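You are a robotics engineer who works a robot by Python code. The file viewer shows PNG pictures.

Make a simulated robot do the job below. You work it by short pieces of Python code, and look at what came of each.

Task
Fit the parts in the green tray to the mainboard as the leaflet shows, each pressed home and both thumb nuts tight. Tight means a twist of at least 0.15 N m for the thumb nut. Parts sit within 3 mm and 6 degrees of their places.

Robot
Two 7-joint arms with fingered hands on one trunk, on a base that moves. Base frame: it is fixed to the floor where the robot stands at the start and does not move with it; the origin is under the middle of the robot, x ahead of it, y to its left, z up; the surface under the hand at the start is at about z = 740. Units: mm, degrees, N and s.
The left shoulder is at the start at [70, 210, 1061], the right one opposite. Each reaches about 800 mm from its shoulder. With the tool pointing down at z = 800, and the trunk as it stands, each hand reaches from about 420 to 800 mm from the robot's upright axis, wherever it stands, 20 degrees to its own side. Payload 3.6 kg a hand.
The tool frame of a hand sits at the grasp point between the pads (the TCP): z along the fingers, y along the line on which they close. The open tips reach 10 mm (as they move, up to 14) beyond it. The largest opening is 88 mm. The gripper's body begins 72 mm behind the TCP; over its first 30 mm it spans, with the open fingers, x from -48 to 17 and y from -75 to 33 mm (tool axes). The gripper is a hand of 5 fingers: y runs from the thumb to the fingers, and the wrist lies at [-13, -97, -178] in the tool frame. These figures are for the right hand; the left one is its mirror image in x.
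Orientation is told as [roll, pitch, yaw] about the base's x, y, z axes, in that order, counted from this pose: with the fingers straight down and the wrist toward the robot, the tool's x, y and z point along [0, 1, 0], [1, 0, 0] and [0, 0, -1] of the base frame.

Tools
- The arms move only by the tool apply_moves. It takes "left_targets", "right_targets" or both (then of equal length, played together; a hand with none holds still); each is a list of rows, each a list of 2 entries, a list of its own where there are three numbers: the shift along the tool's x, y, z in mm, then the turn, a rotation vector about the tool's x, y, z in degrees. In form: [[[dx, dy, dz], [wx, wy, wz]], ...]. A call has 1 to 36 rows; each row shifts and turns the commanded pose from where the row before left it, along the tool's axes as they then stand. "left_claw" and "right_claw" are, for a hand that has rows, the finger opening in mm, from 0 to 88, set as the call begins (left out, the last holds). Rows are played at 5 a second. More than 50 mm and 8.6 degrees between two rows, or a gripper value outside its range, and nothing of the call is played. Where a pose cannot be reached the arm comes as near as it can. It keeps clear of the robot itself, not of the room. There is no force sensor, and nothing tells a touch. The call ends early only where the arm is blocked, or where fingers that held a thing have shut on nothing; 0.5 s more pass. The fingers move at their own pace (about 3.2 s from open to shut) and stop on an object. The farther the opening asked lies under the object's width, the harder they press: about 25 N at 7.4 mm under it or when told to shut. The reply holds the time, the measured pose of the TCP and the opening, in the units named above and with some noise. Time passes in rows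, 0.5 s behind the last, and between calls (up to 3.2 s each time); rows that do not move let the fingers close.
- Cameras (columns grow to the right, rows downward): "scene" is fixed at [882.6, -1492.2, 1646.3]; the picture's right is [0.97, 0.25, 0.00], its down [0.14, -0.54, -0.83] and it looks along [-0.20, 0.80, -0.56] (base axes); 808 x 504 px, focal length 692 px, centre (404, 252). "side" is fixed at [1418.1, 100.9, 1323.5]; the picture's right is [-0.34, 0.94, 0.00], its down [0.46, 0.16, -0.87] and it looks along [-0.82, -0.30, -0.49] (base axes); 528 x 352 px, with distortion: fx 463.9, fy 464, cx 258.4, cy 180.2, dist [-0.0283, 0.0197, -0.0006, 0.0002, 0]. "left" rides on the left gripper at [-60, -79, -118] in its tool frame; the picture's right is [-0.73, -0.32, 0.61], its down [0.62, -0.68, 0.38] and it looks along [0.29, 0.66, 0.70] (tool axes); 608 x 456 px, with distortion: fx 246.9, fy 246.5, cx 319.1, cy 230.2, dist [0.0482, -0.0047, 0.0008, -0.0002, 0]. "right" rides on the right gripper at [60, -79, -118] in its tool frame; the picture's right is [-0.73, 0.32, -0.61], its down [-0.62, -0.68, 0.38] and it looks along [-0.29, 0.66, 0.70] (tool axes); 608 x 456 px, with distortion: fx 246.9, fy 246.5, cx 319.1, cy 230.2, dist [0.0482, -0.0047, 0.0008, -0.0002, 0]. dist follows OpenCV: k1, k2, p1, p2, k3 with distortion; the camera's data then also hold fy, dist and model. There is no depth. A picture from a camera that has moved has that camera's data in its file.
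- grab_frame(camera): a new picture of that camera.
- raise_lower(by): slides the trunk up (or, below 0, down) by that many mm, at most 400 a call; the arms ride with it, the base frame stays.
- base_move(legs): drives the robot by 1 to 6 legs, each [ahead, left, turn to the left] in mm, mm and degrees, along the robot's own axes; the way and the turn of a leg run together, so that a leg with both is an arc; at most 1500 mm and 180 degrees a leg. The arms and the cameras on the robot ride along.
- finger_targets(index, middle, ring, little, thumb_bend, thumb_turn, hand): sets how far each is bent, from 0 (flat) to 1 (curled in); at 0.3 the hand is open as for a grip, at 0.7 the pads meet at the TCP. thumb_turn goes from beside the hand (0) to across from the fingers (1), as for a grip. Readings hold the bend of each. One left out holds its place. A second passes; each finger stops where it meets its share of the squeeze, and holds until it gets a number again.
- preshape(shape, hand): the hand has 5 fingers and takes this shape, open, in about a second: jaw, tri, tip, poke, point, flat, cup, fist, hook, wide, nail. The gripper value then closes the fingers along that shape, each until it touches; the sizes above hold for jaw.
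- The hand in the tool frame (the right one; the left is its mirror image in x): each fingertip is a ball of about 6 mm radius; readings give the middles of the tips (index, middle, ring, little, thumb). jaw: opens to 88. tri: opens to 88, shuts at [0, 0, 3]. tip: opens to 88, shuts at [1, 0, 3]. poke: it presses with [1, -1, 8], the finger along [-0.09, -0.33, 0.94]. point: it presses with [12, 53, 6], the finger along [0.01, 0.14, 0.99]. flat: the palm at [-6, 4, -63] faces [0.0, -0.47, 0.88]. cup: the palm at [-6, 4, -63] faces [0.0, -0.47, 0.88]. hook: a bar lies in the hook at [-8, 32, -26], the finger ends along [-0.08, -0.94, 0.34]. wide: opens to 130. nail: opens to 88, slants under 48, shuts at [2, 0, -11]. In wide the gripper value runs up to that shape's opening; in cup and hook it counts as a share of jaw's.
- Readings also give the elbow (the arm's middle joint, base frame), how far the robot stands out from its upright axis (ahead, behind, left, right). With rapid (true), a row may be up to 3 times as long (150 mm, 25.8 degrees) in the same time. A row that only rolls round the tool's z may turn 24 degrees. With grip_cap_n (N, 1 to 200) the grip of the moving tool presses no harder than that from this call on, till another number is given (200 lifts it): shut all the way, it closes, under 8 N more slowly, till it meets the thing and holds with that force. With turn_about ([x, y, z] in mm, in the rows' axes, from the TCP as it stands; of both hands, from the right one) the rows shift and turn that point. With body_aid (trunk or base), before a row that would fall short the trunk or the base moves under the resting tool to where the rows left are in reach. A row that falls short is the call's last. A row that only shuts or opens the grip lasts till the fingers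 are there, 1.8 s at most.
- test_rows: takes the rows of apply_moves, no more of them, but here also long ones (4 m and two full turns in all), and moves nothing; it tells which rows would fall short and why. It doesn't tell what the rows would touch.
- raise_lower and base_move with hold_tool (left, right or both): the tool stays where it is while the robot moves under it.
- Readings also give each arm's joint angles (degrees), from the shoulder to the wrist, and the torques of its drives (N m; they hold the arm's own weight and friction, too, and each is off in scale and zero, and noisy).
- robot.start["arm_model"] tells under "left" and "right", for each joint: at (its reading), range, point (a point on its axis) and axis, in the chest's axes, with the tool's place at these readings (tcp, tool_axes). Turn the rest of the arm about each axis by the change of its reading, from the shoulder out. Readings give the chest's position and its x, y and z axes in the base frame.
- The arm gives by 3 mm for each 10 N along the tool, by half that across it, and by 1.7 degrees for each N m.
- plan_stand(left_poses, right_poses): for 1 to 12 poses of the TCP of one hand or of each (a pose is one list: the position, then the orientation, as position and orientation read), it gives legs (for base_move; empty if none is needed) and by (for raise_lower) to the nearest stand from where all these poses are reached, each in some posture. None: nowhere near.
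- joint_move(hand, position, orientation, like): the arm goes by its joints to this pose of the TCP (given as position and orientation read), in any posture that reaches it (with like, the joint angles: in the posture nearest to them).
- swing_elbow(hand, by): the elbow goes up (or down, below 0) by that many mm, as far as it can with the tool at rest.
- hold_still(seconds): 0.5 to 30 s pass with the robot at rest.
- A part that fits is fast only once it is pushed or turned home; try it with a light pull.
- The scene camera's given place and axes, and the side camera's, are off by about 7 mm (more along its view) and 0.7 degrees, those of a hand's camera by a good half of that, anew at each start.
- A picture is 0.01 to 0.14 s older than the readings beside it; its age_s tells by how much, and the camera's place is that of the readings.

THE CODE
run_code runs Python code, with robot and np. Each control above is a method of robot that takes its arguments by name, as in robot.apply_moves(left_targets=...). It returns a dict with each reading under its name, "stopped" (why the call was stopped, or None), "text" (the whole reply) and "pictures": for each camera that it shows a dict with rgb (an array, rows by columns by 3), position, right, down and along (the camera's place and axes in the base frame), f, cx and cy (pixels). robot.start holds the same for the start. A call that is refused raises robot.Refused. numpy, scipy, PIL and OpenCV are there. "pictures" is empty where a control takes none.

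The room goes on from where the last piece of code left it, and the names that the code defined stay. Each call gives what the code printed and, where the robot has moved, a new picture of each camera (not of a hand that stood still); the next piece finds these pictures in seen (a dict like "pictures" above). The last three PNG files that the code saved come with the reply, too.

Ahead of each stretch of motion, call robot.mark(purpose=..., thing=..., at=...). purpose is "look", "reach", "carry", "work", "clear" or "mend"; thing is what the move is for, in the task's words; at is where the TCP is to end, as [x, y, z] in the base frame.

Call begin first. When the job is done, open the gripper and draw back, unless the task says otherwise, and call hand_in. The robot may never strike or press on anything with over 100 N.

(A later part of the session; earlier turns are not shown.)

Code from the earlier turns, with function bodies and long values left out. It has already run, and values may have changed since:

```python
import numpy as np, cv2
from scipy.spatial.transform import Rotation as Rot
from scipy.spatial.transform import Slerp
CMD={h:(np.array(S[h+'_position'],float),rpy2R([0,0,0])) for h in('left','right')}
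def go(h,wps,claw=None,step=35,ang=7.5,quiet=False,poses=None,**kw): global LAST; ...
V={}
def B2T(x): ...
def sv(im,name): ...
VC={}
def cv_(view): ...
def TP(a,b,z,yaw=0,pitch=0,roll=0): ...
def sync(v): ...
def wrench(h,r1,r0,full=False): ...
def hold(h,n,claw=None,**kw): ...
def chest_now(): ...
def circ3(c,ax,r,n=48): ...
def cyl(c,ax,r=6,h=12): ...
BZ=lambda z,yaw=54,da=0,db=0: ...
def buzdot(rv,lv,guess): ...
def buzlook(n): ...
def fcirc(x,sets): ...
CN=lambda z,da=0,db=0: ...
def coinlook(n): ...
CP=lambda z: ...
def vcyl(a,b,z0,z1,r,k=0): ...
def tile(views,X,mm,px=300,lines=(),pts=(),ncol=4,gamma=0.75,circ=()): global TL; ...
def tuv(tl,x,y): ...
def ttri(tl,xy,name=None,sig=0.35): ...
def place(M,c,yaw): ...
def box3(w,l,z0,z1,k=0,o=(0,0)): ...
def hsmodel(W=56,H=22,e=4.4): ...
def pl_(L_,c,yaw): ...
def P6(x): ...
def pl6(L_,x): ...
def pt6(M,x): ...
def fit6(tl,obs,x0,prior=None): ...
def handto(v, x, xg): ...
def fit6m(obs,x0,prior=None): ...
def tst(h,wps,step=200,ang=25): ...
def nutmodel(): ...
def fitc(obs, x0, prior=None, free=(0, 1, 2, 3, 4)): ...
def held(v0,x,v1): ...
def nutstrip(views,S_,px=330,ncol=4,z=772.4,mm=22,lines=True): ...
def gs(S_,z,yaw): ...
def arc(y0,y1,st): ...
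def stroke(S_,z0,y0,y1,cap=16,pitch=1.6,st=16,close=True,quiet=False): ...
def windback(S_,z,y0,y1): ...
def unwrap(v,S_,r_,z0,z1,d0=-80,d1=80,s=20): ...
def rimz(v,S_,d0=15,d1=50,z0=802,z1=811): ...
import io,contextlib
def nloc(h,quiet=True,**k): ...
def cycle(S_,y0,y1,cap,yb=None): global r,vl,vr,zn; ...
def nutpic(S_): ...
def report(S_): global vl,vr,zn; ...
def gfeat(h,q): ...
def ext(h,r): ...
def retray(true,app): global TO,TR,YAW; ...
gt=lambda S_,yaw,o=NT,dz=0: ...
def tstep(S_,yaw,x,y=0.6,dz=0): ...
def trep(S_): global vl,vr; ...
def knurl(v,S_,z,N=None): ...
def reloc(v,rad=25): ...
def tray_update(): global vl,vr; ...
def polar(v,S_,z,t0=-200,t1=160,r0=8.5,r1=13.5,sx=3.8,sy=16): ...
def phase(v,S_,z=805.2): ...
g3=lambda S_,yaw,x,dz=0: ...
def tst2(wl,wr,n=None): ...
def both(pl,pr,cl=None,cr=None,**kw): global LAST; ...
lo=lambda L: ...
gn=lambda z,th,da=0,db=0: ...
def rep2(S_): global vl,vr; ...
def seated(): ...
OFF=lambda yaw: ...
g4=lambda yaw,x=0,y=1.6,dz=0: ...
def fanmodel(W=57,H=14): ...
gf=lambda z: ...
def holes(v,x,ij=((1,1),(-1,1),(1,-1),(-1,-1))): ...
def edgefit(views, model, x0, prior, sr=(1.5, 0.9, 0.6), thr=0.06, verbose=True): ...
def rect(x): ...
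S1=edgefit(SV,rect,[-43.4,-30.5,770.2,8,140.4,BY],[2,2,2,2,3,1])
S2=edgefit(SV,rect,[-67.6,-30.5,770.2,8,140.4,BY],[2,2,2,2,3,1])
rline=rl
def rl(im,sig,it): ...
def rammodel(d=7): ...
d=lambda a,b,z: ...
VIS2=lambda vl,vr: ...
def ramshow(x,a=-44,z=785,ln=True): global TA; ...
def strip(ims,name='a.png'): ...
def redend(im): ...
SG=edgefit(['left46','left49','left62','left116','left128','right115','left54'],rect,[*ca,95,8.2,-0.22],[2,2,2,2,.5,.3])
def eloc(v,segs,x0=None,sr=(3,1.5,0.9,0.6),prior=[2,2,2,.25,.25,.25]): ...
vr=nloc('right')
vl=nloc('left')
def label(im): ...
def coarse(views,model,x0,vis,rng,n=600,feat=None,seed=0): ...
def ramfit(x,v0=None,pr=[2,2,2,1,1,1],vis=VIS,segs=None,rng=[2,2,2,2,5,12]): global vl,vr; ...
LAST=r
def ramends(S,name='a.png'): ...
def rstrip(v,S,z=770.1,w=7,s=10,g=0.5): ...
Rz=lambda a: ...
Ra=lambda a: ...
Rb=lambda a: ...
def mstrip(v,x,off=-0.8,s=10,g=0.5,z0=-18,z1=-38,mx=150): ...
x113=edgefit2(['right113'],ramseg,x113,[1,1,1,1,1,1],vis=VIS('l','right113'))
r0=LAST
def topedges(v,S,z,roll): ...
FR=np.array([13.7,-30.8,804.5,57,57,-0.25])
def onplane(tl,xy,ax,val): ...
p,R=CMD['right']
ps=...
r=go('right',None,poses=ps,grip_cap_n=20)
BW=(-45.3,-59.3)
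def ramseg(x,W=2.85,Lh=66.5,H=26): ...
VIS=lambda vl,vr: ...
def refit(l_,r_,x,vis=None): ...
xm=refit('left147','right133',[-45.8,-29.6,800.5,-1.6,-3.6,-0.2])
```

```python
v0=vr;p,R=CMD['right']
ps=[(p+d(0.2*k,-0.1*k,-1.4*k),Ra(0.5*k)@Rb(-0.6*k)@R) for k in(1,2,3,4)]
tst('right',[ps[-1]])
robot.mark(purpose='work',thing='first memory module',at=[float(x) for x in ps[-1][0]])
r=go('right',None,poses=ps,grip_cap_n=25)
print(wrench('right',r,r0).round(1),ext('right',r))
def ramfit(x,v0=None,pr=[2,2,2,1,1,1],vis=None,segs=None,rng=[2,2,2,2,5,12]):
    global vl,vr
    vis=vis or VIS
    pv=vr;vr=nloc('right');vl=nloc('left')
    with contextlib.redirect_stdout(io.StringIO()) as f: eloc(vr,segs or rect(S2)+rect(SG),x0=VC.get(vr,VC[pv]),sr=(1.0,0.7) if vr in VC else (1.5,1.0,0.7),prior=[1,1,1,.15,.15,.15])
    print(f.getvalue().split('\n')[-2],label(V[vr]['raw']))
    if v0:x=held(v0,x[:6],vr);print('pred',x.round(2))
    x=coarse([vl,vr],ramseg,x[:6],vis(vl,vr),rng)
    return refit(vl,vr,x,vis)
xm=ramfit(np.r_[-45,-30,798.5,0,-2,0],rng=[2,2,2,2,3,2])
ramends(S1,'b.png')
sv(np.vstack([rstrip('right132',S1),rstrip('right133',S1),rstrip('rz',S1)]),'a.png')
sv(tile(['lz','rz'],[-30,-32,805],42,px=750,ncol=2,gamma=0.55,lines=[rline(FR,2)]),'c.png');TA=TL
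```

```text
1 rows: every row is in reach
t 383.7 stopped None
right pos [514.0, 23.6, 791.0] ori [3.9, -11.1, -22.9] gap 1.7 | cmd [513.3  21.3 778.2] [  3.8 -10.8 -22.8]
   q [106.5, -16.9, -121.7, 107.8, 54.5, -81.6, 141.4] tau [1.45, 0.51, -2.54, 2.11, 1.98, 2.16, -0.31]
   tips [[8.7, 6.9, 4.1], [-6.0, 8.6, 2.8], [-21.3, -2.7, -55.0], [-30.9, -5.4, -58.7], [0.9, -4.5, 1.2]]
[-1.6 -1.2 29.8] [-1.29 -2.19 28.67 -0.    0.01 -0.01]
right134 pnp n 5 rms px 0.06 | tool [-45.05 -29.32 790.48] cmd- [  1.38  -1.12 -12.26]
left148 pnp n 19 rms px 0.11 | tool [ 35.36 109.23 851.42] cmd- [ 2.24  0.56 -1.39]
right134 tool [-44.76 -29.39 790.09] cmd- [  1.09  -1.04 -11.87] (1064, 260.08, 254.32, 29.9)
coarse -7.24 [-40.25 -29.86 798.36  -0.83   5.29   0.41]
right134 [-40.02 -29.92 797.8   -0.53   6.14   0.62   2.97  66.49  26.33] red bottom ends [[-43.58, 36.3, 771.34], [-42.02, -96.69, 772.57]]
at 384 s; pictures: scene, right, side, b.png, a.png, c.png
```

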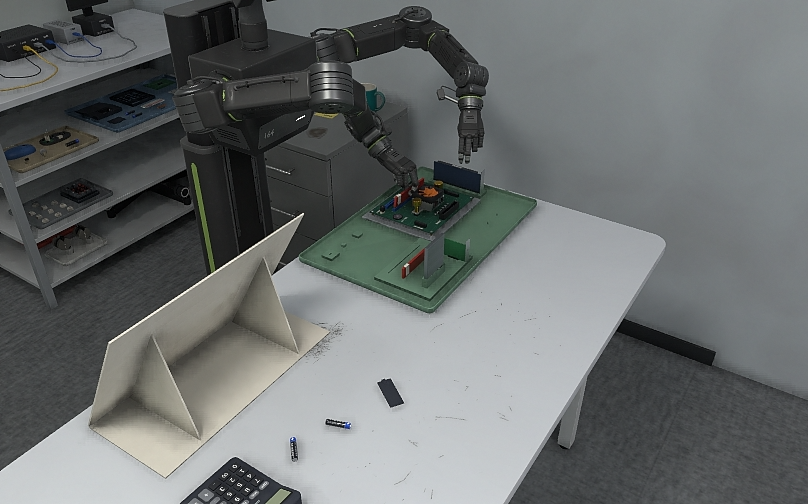

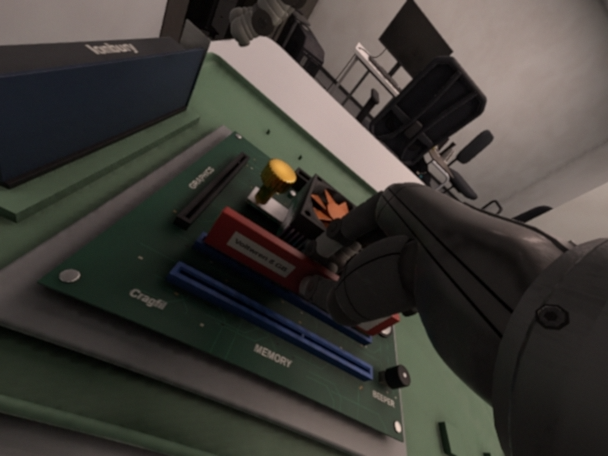

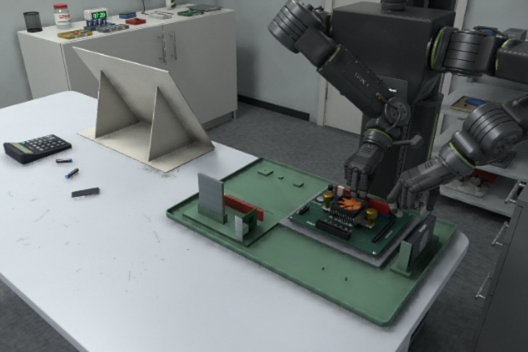

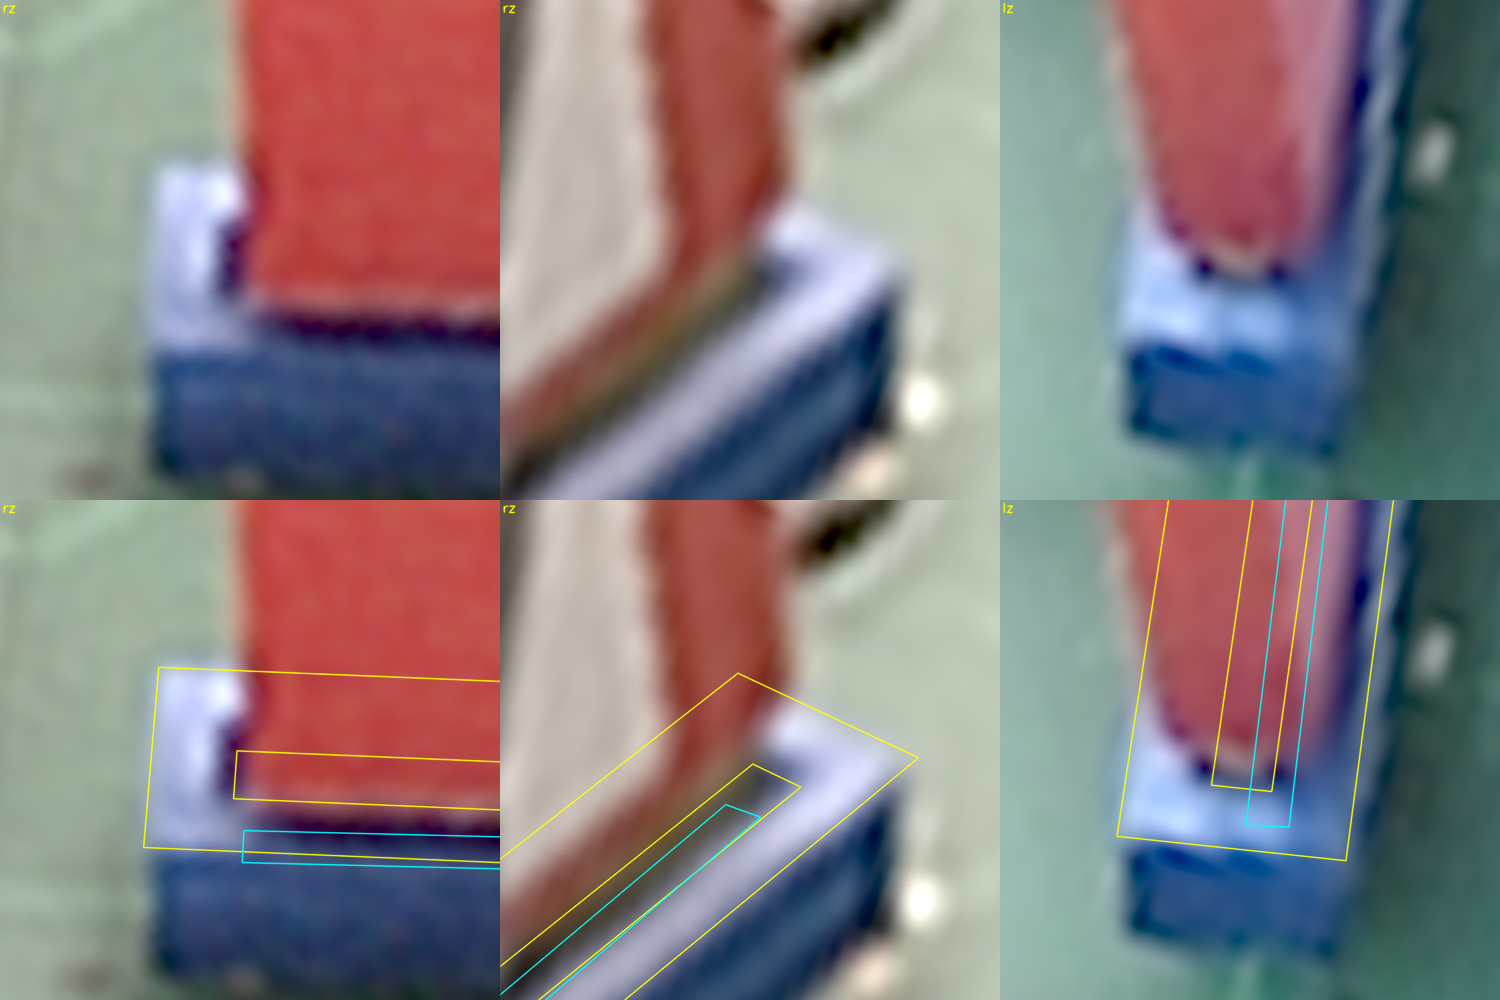

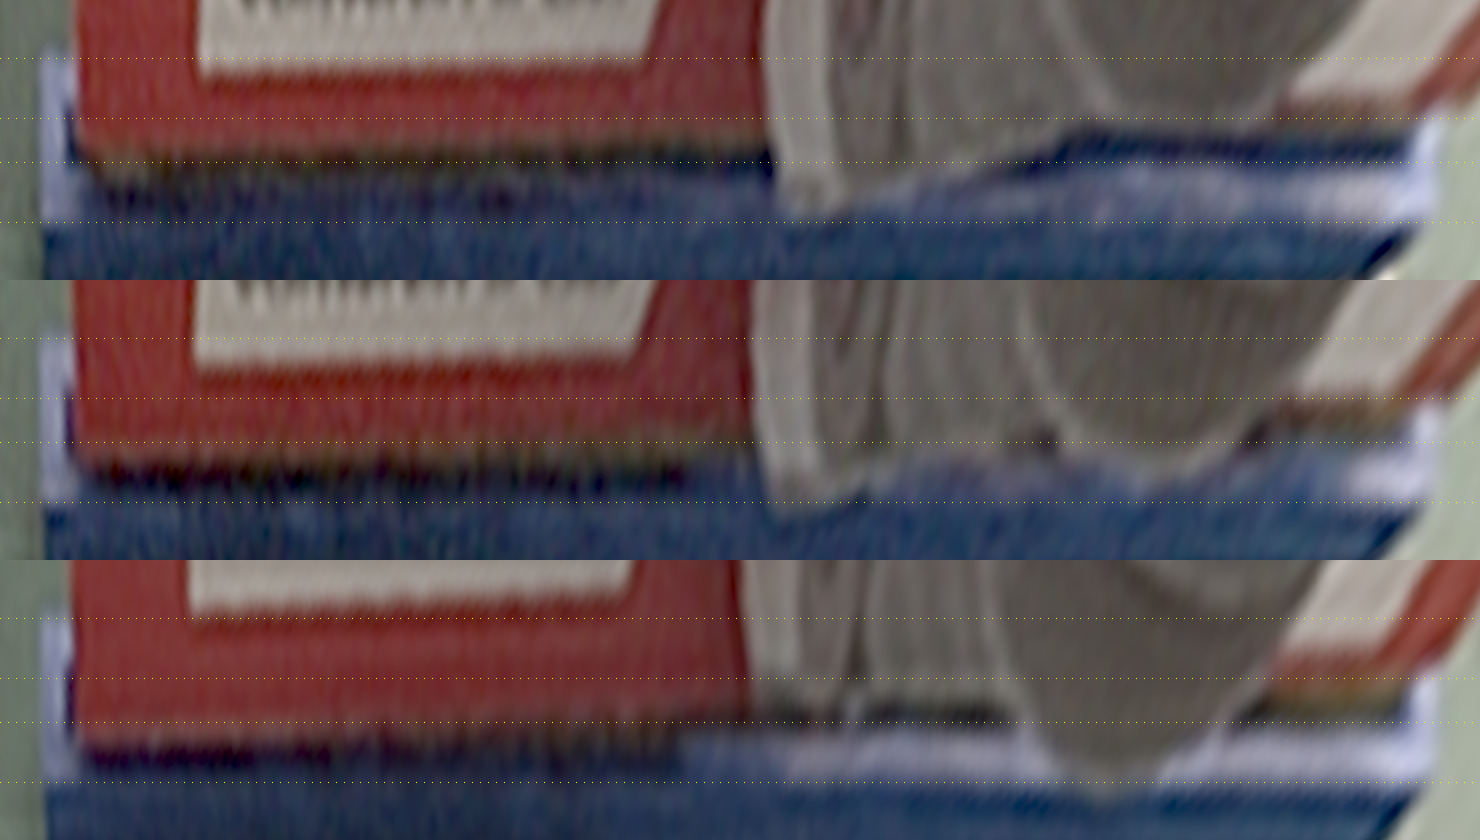

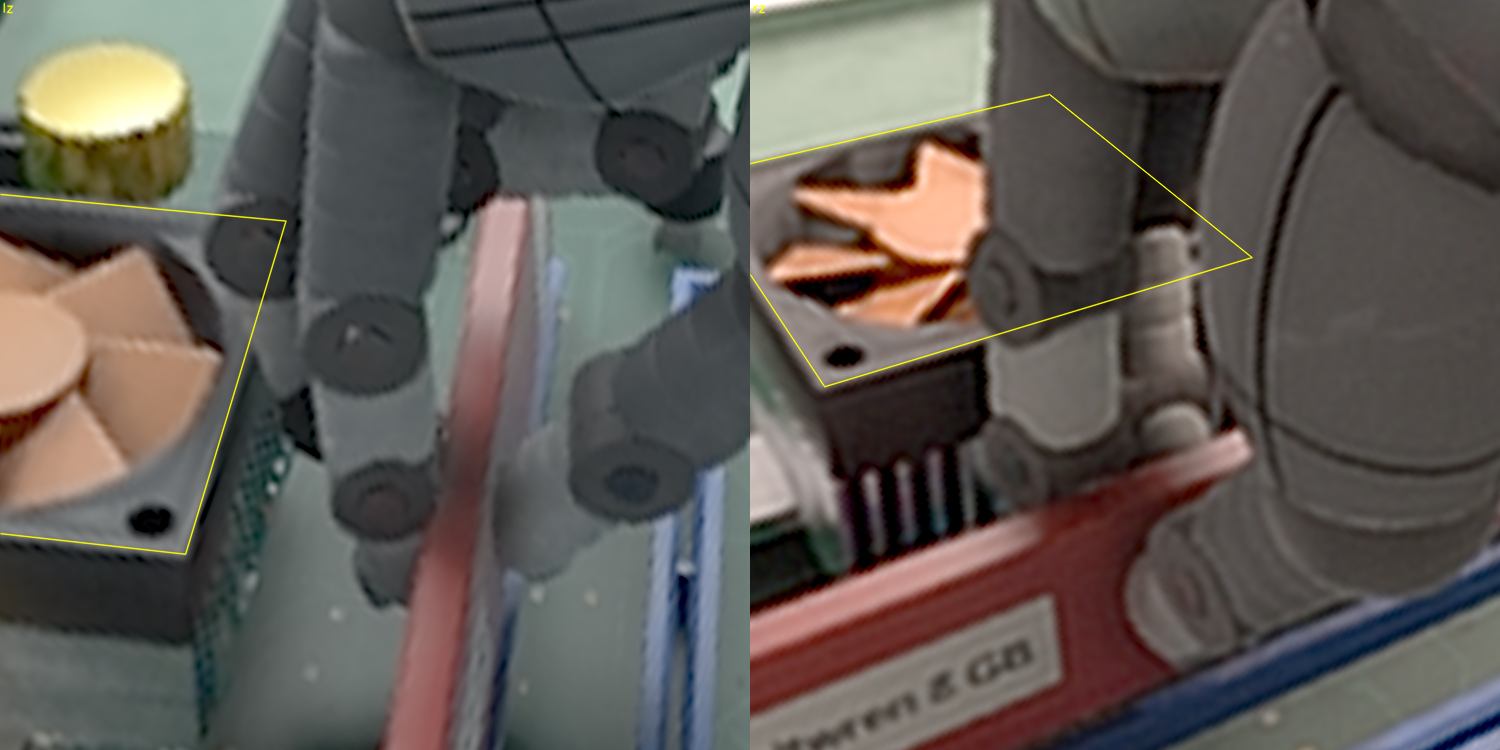

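```python
v0=vr;p,R=CMD['right']
ps=[(p+d(-0.4*k,0.2*k,3.6*k),R) for k in(1,2,3,4)]
robot.mark(purpose='work',thing='first memory module',at=[float(x) for x in ps[-1][0]])
r=go('right',None,poses=ps,grip_cap_n=12)
print(wrench('right',r,r0).round(1),ext('right',r))
xm=ramfit(np.r_[-43,-30,798.5,-1,2,0],rng=[3,2,2,2,6,2])
ramends(S1,'b.png')
sv(np.vstack([rstrip('right133',S1),rstrip('right134',S1),rstrip('rz',S1)]),'a.png')
sv(tile(['lz','rz'],[-30,-32,805],42,px=750,ncol=2,gamma=0.55,lines=[rline(FR,2)]),'c.png');TA=TL
print(B2T(cv_(vr)['position']))
```

```text
t 385.0 stopped None
right pos [512.2, 22.9, 792.2] ori [3.6, -10.5, -23.0] gap 1.9 | cmd [512.   22.6 792.6] [  3.8 -10.8 -22.8]
   q [107.7, -17.1, -121.4, 108.4, 55.8, -81.2, 141.5] tau [11.27, 2.64, 4.34, -1.07, -0.38, -0.2, -0.03]
   tips [[8.6, 6.3, 4.2], [-7.1, 8.4, 3.0], [-21.3, -2.7, -55.0], [-30.9, -5.4, -58.7], [0.3, -6.6, 1.9]]
[ 0.7 -0.5  0.5] [ 0.96 -1.68 -1.33  0.01 -0.   -0.02]
right135 pnp n 4 rms px 0.09 | tool [-45.44 -29.51 792.73] cmd- [ 0.17 -0.13 -0.11]
left149 pnp n 16 rms px 0.22 | tool [ 37.   109.84 850.49] cmd- [ 0.61 -0.05 -0.46]
right135 tool [-45.35 -29.54 792.68] cmd- [ 0.08 -0.1  -0.06] (965, 257.42, 256.92, 29.9)
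coarse -7.86 [-42.12 -29.83 798.2   -0.99   2.75   0.13]
right135 [-42.07 -29.9  798.05  -0.88   2.67   0.37   2.96  66.47  26.17] red bottom ends [[-43.76, 36.18, 771.06], [-42.8, -96.8, 773.1]]
[-140.69   31.47  899.52]
at 385 s; pictures: scene, side, b.png, a.png, c.png
```

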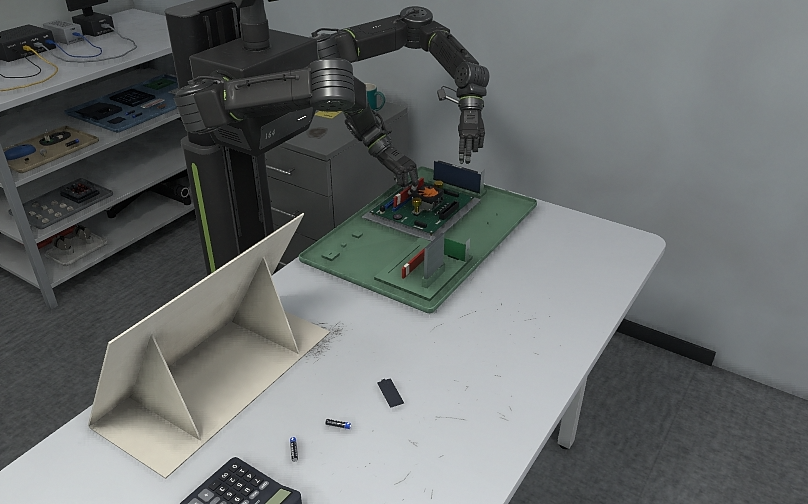

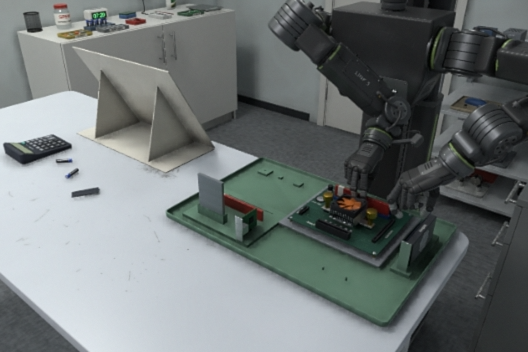

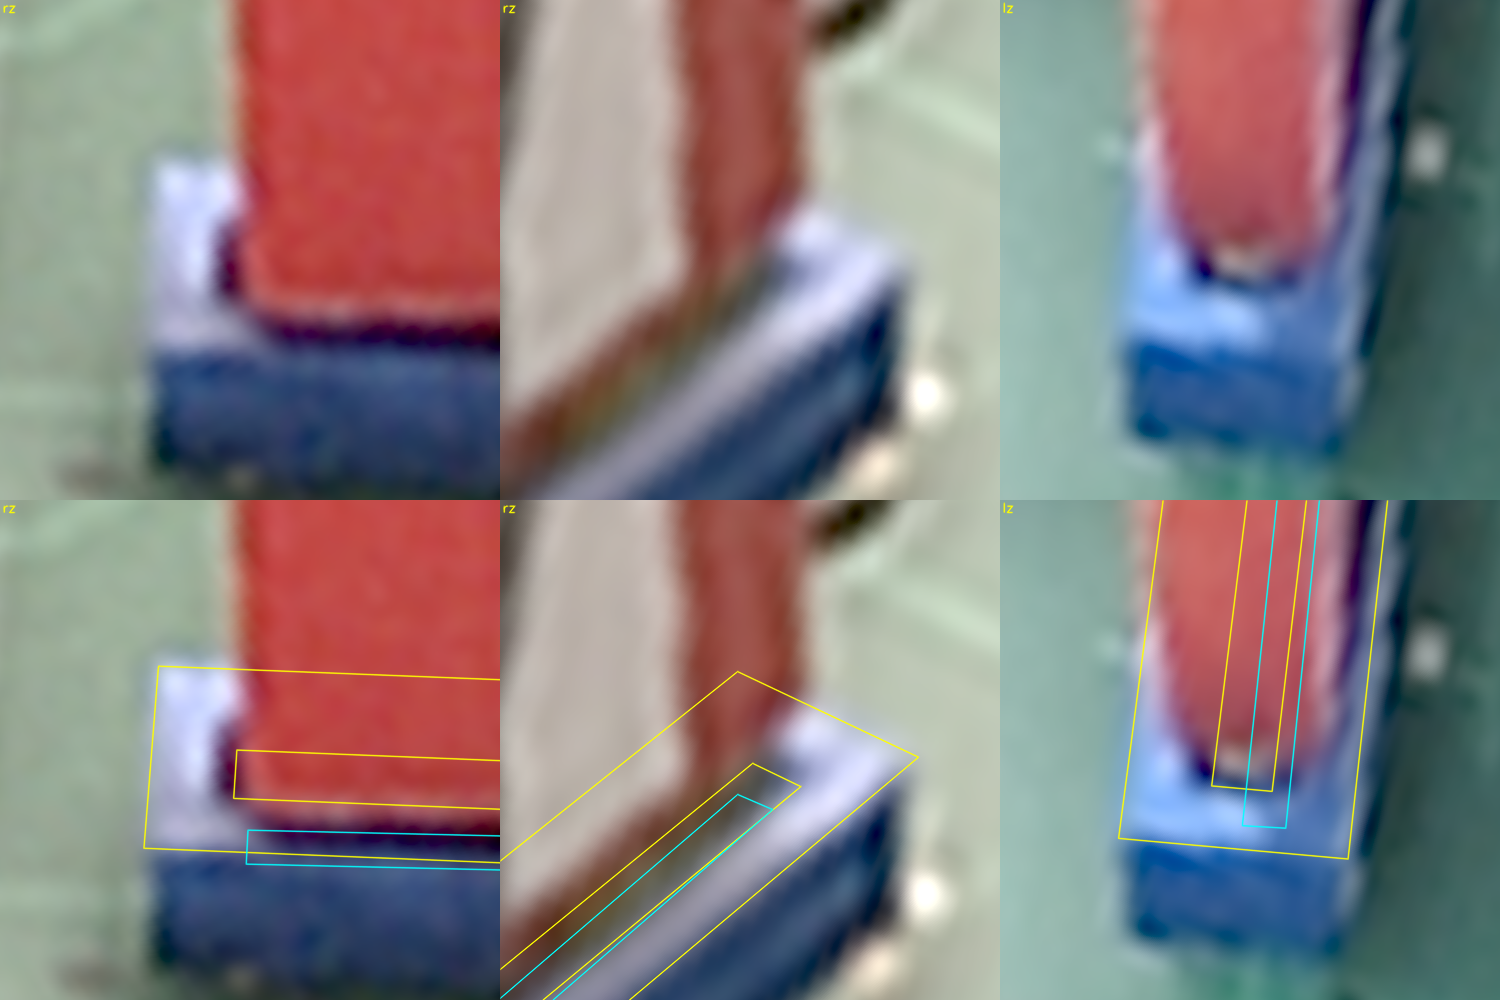

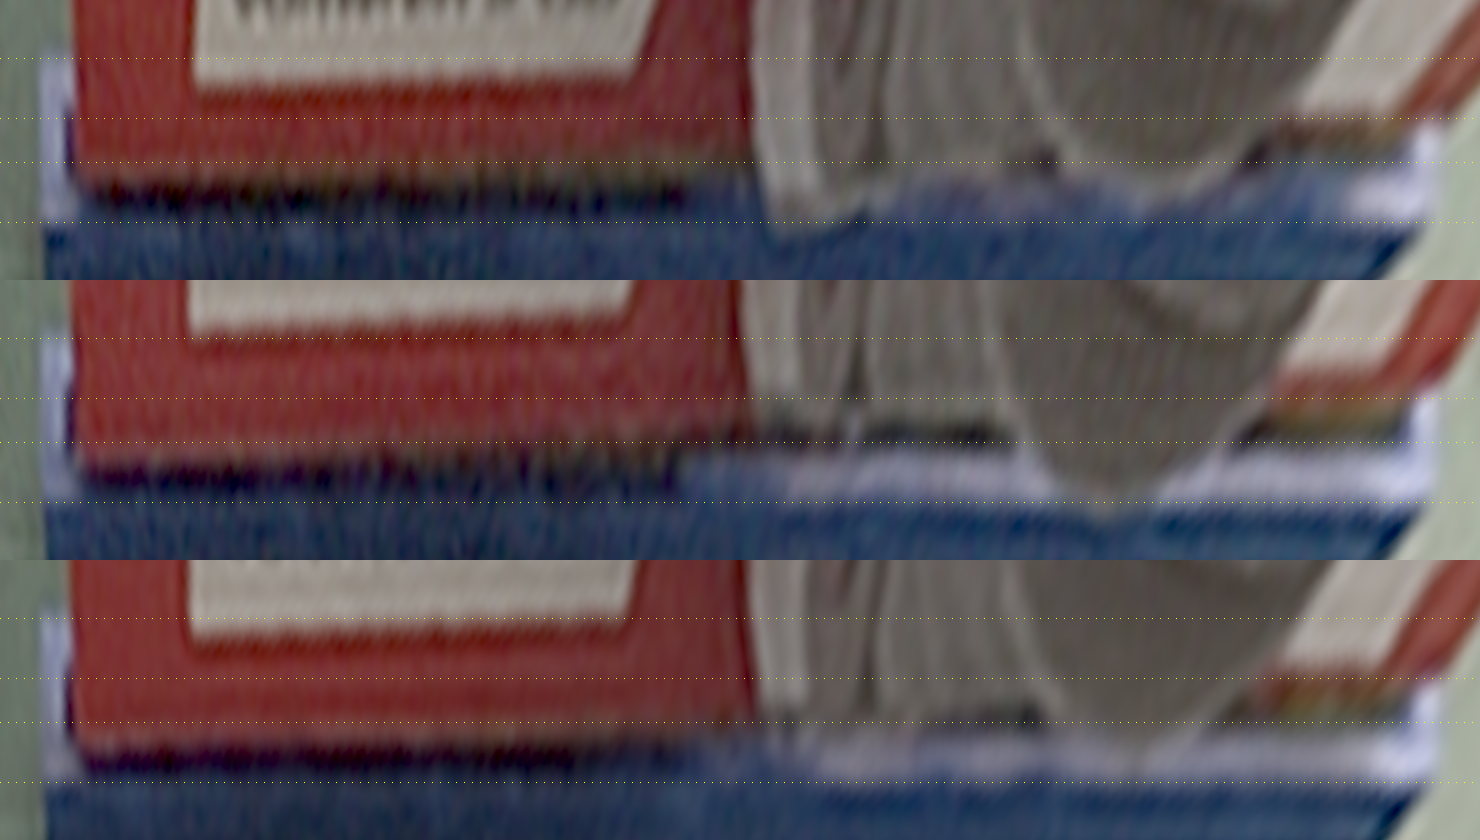

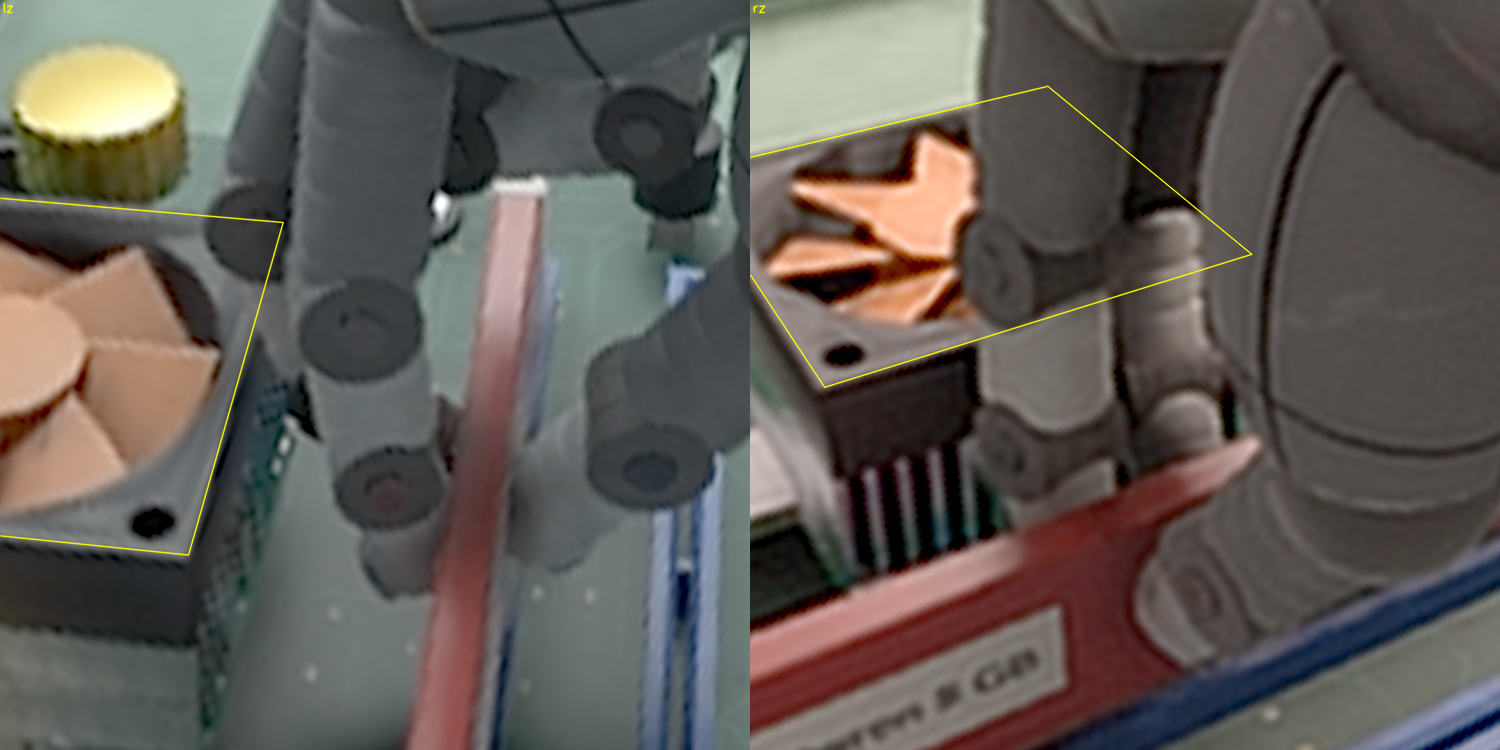

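```python
sync(vr);p,R=CMD['right']
G=TP(-43.6,-57.5,794,-1.5,-6,0)
Rm=Slerp([0,1],Rot.from_matrix([R,G[1]]))
ps=[(p+d(-0.1,0,0.2),R),(p+d(-0.1,0,1.2),R),(p+d(0,-1,3.5),R),(p+d(0.4,-5,5.5),Rm(0.2).as_matrix()),(p+d(0.8,-12,6),Rm(0.5).as_matrix()),(p+d(1.3,-20,5.5),Rm(0.8).as_matrix()),(G[0]+d(0,2,2),G[1]),G]
tst('right',[G,(G[0]+d(0,0,-15),G[1])])
robot.mark(purpose='reach',thing='first memory module',at=[float(x) for x in G[0]])
r=go('right',None,poses=ps,claw=13)
print(ext('right',r))
xm=ramfit(np.r_[-43,-30,798,-1,1,0],rng=[3,2,2,2,6,2],segs=rect(S2))
sv(np.vstack([rstrip('right135',S1),rstrip(vr,S1),rstrip(vl,S1,798,g=0.8),rstrip('left149',S1,798,g=0.8)]),'a.png')
sv(tile([vl,vr],[-35,-55,800],45,px=750,ncol=2,gamma=0.55,lines=[rline(FR,2)]),'c.png');TA=TL
```

```text
2 rows: every row is in reach
t 388.1 stopped None
right pos [505.2, -4.7, 794.4] ori [-0.1, -5.8, -20.2] gap 12.2 | cmd [504.7  -4.4 794. ] [ -0.  -6. -20.]
   q [106.3, -9.6, -119.0, 112.0, 56.9, -80.8, 132.7] tau [11.91, 2.31, 4.47, -0.57, -0.5, -0.24, -0.02]
   tips [[9.1, 11.6, 4.4], [-7.4, 17.6, 5.1], [-21.3, -2.7, -55.0], [-30.9, -5.4, -58.7], [-0.2, -11.1, 2.1]]
[ 0.51 -1.45 -1.52 -0.    0.   -0.02]
few specks 3 | tool [-43.22 -57.72 794.82] cmd- [-0.38  0.22 -0.82]
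left150 pnp n 17 rms px 0.16 | tool [ 37.59 109.4  849.85] cmd- [0.01 0.39 0.18]
right136 tool [-43.54 -57.43 794.22] cmd- [-0.06 -0.07 -0.22] (1065, 214.82, 226.6, 34.0)
coarse -6.56 [-42.52 -29.9  798.24  -1.     4.18  -0.46]
right136 [-42.85 -30.03 798.36  -1.4    2.45  -0.34   2.89  66.48  25.97] red bottom ends [[-43.65, 35.82, 770.76], [-44.3, -97.14, 774.02]]
at 388 s; pictures: scene, right, side, a.png, c.png
```

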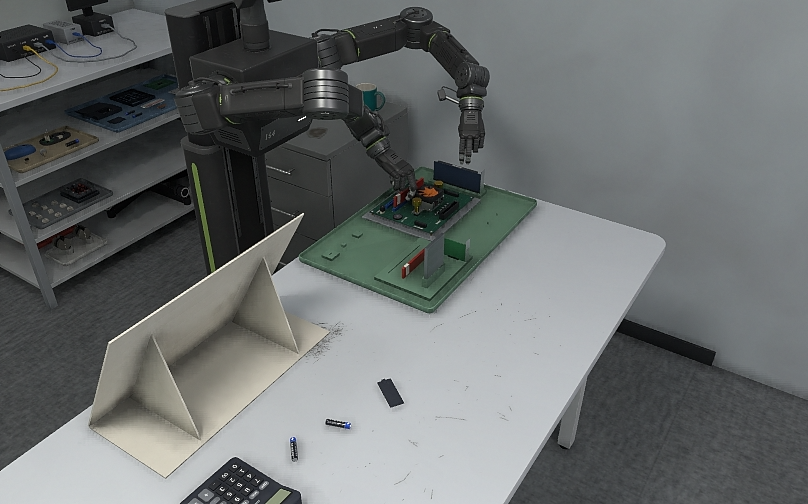

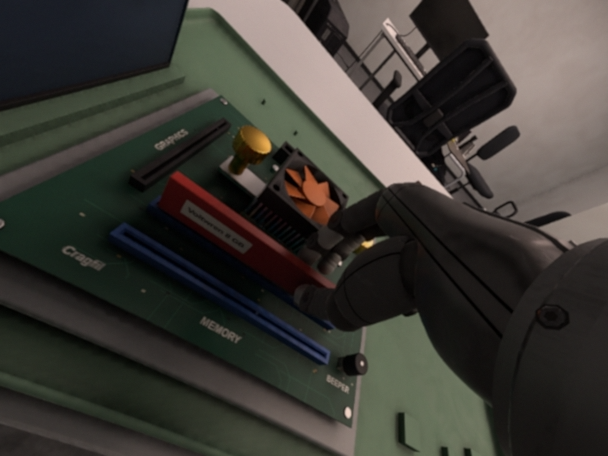

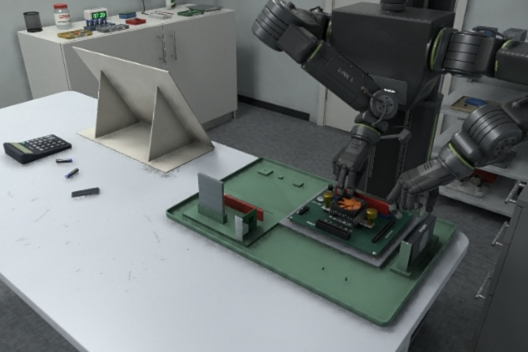

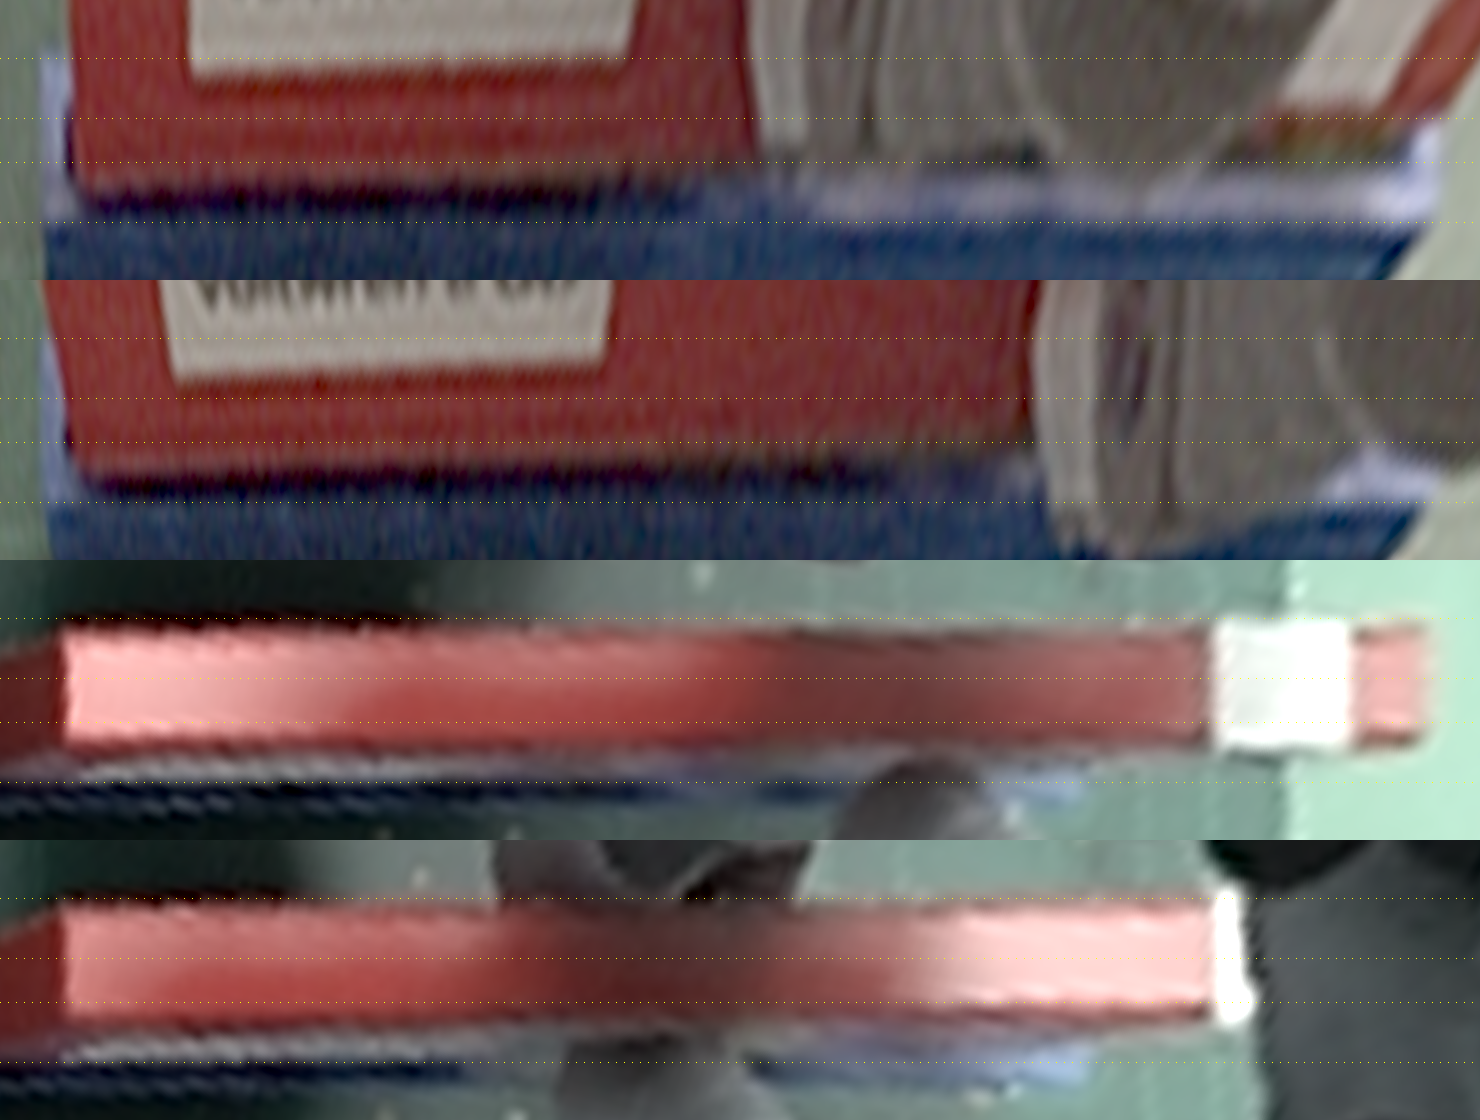

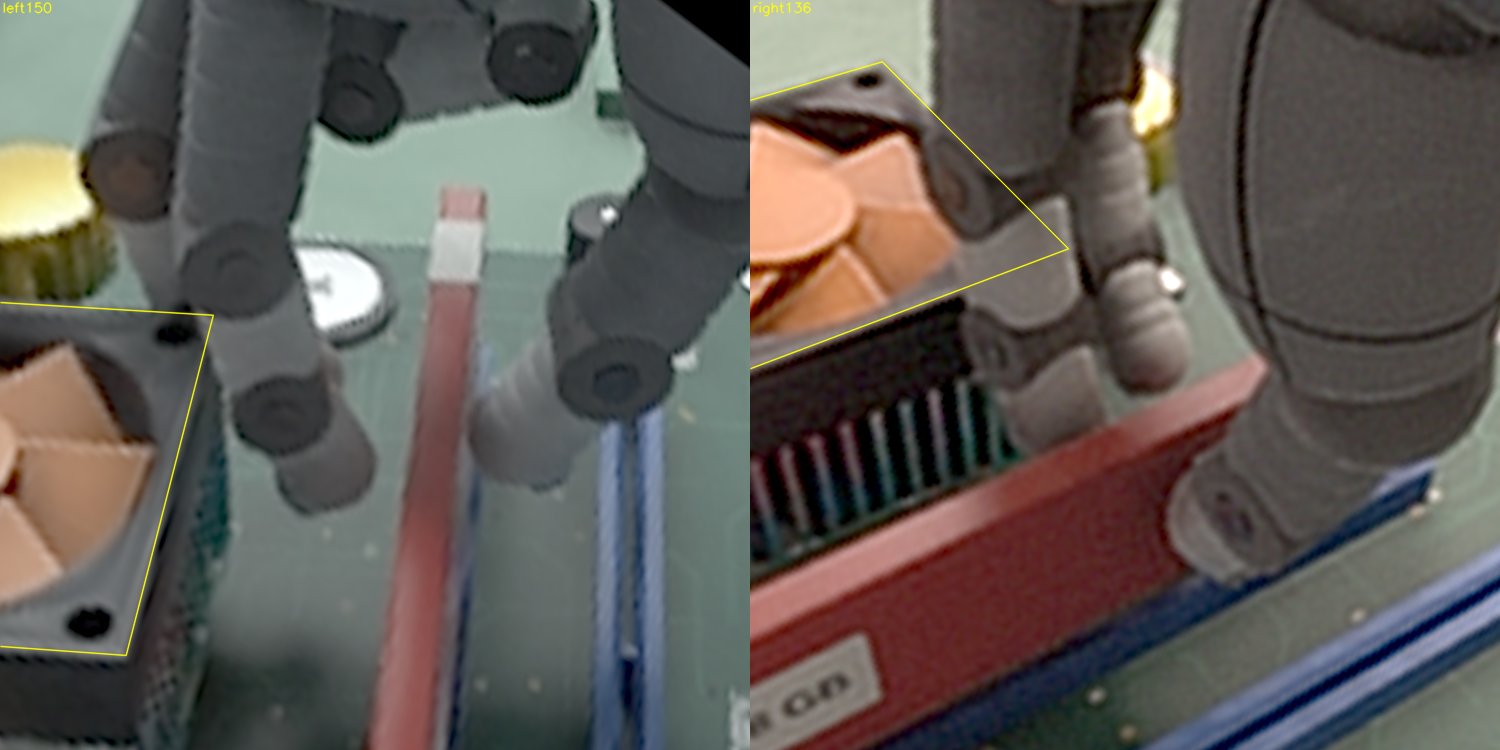

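```python
r0=LAST;p,R=CMD['right']
robot.mark(purpose='work',thing='first memory module',at=[float(x) for x in p+d(0,0,-12)])
r=hold('right',3,claw=0,grip_cap_n=20)
ps=[(p+d(0.04*z,0,-z),R) for z in(1.5,3.5,5.5,7.5,9,10.5,12)]
r=go('right',None,poses=ps)
print(ext('right',r))
VIS3=lambda vl,vr:{vl:[0,2,2,3,5,8,11,14,15,16],vr:[0,1,2,4,6,19,20,21,22]}
xm=ramfit(np.r_[-43.5,-30,797.5,0,0,0],rng=[3,2,2,2,6,1],segs=rect(S2),vis=VIS3)
sv(np.vstack([rstrip('right136',S1),rstrip(vr,S1),rstrip('left150',S1,798,g=0.8),rstrip(vl,S1,798,g=0.8)]),'a.png')
sv(tile([vl,vr],[-35,-55,800],45,px=750,ncol=2,gamma=0.55,lines=[rline(FR,2)]),'c.png');TA=TL
```

```text
t 389.9 stopped None
right pos [506.0, -3.7, 795.0] ori [0.1, -5.8, -20.0] gap 2.2 | cmd [504.7  -4.4 794. ] [ -0.  -6. -20.]
   q [106.2, -9.6, -119.0, 112.0, 56.7, -80.5, 132.7] tau [11.37, 4.51, 2.23, 0.01, 0.37, -1.11, -0.16]
   tips [[3.1, 5.9, 2.6], [-9.8, 4.5, 3.4], [-20.3, -6.6, -53.2], [-31.1, -5.4, -57.4], [-0.8, -8.5, 1.7]]
t 391.9 stopped None
right pos [505.5, -4.5, 791.5] ori [0.2, -6.2, -20.4] gap 1.7 | cmd [505.2  -4.5 782. ] [ -0.  -6. -20.]
   q [105.3, -9.8, -119.6, 111.4, 55.9, -80.7, 133.0] tau [5.05, 0.51, 0.41, 0.42, 0.46, 1.65, -0.11]
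   tips [[5.0, 4.3, 2.9], [-5.7, 5.1, 2.0], [-21.2, -4.2, -55.0], [-30.5, -3.8, -58.6], [0.2, -7.5, 2.3]]
[-2.15 -5.69 20.07 -0.    0.   -0.1 ]
few specks 3 | tool [-43.08 -57.73 791.12] cmd- [-0.04  0.23 -9.12]
left151 pnp n 22 rms px 0.14 | tool [ 35.69 109.39 851.04] cmd- [ 1.91  0.39 -1.  ]
right137 tool [-43.59 -57.36 790.17] cmd- [ 0.47 -0.14 -8.17] (1088, 218.07, 224.67, 35.1)
coarse -7.17 [-43.31 -31.   797.14   1.03   2.8   -0.38]
right137 [-43.65 -30.8  797.29   0.64   0.6   -0.2    2.93  66.2   25.99] red bottom ends [[-43.69, 35.99, 772.03], [-44.16, -97.0, 770.55]]
at 392 s; pictures: scene, right, side, a.png, c.png
```

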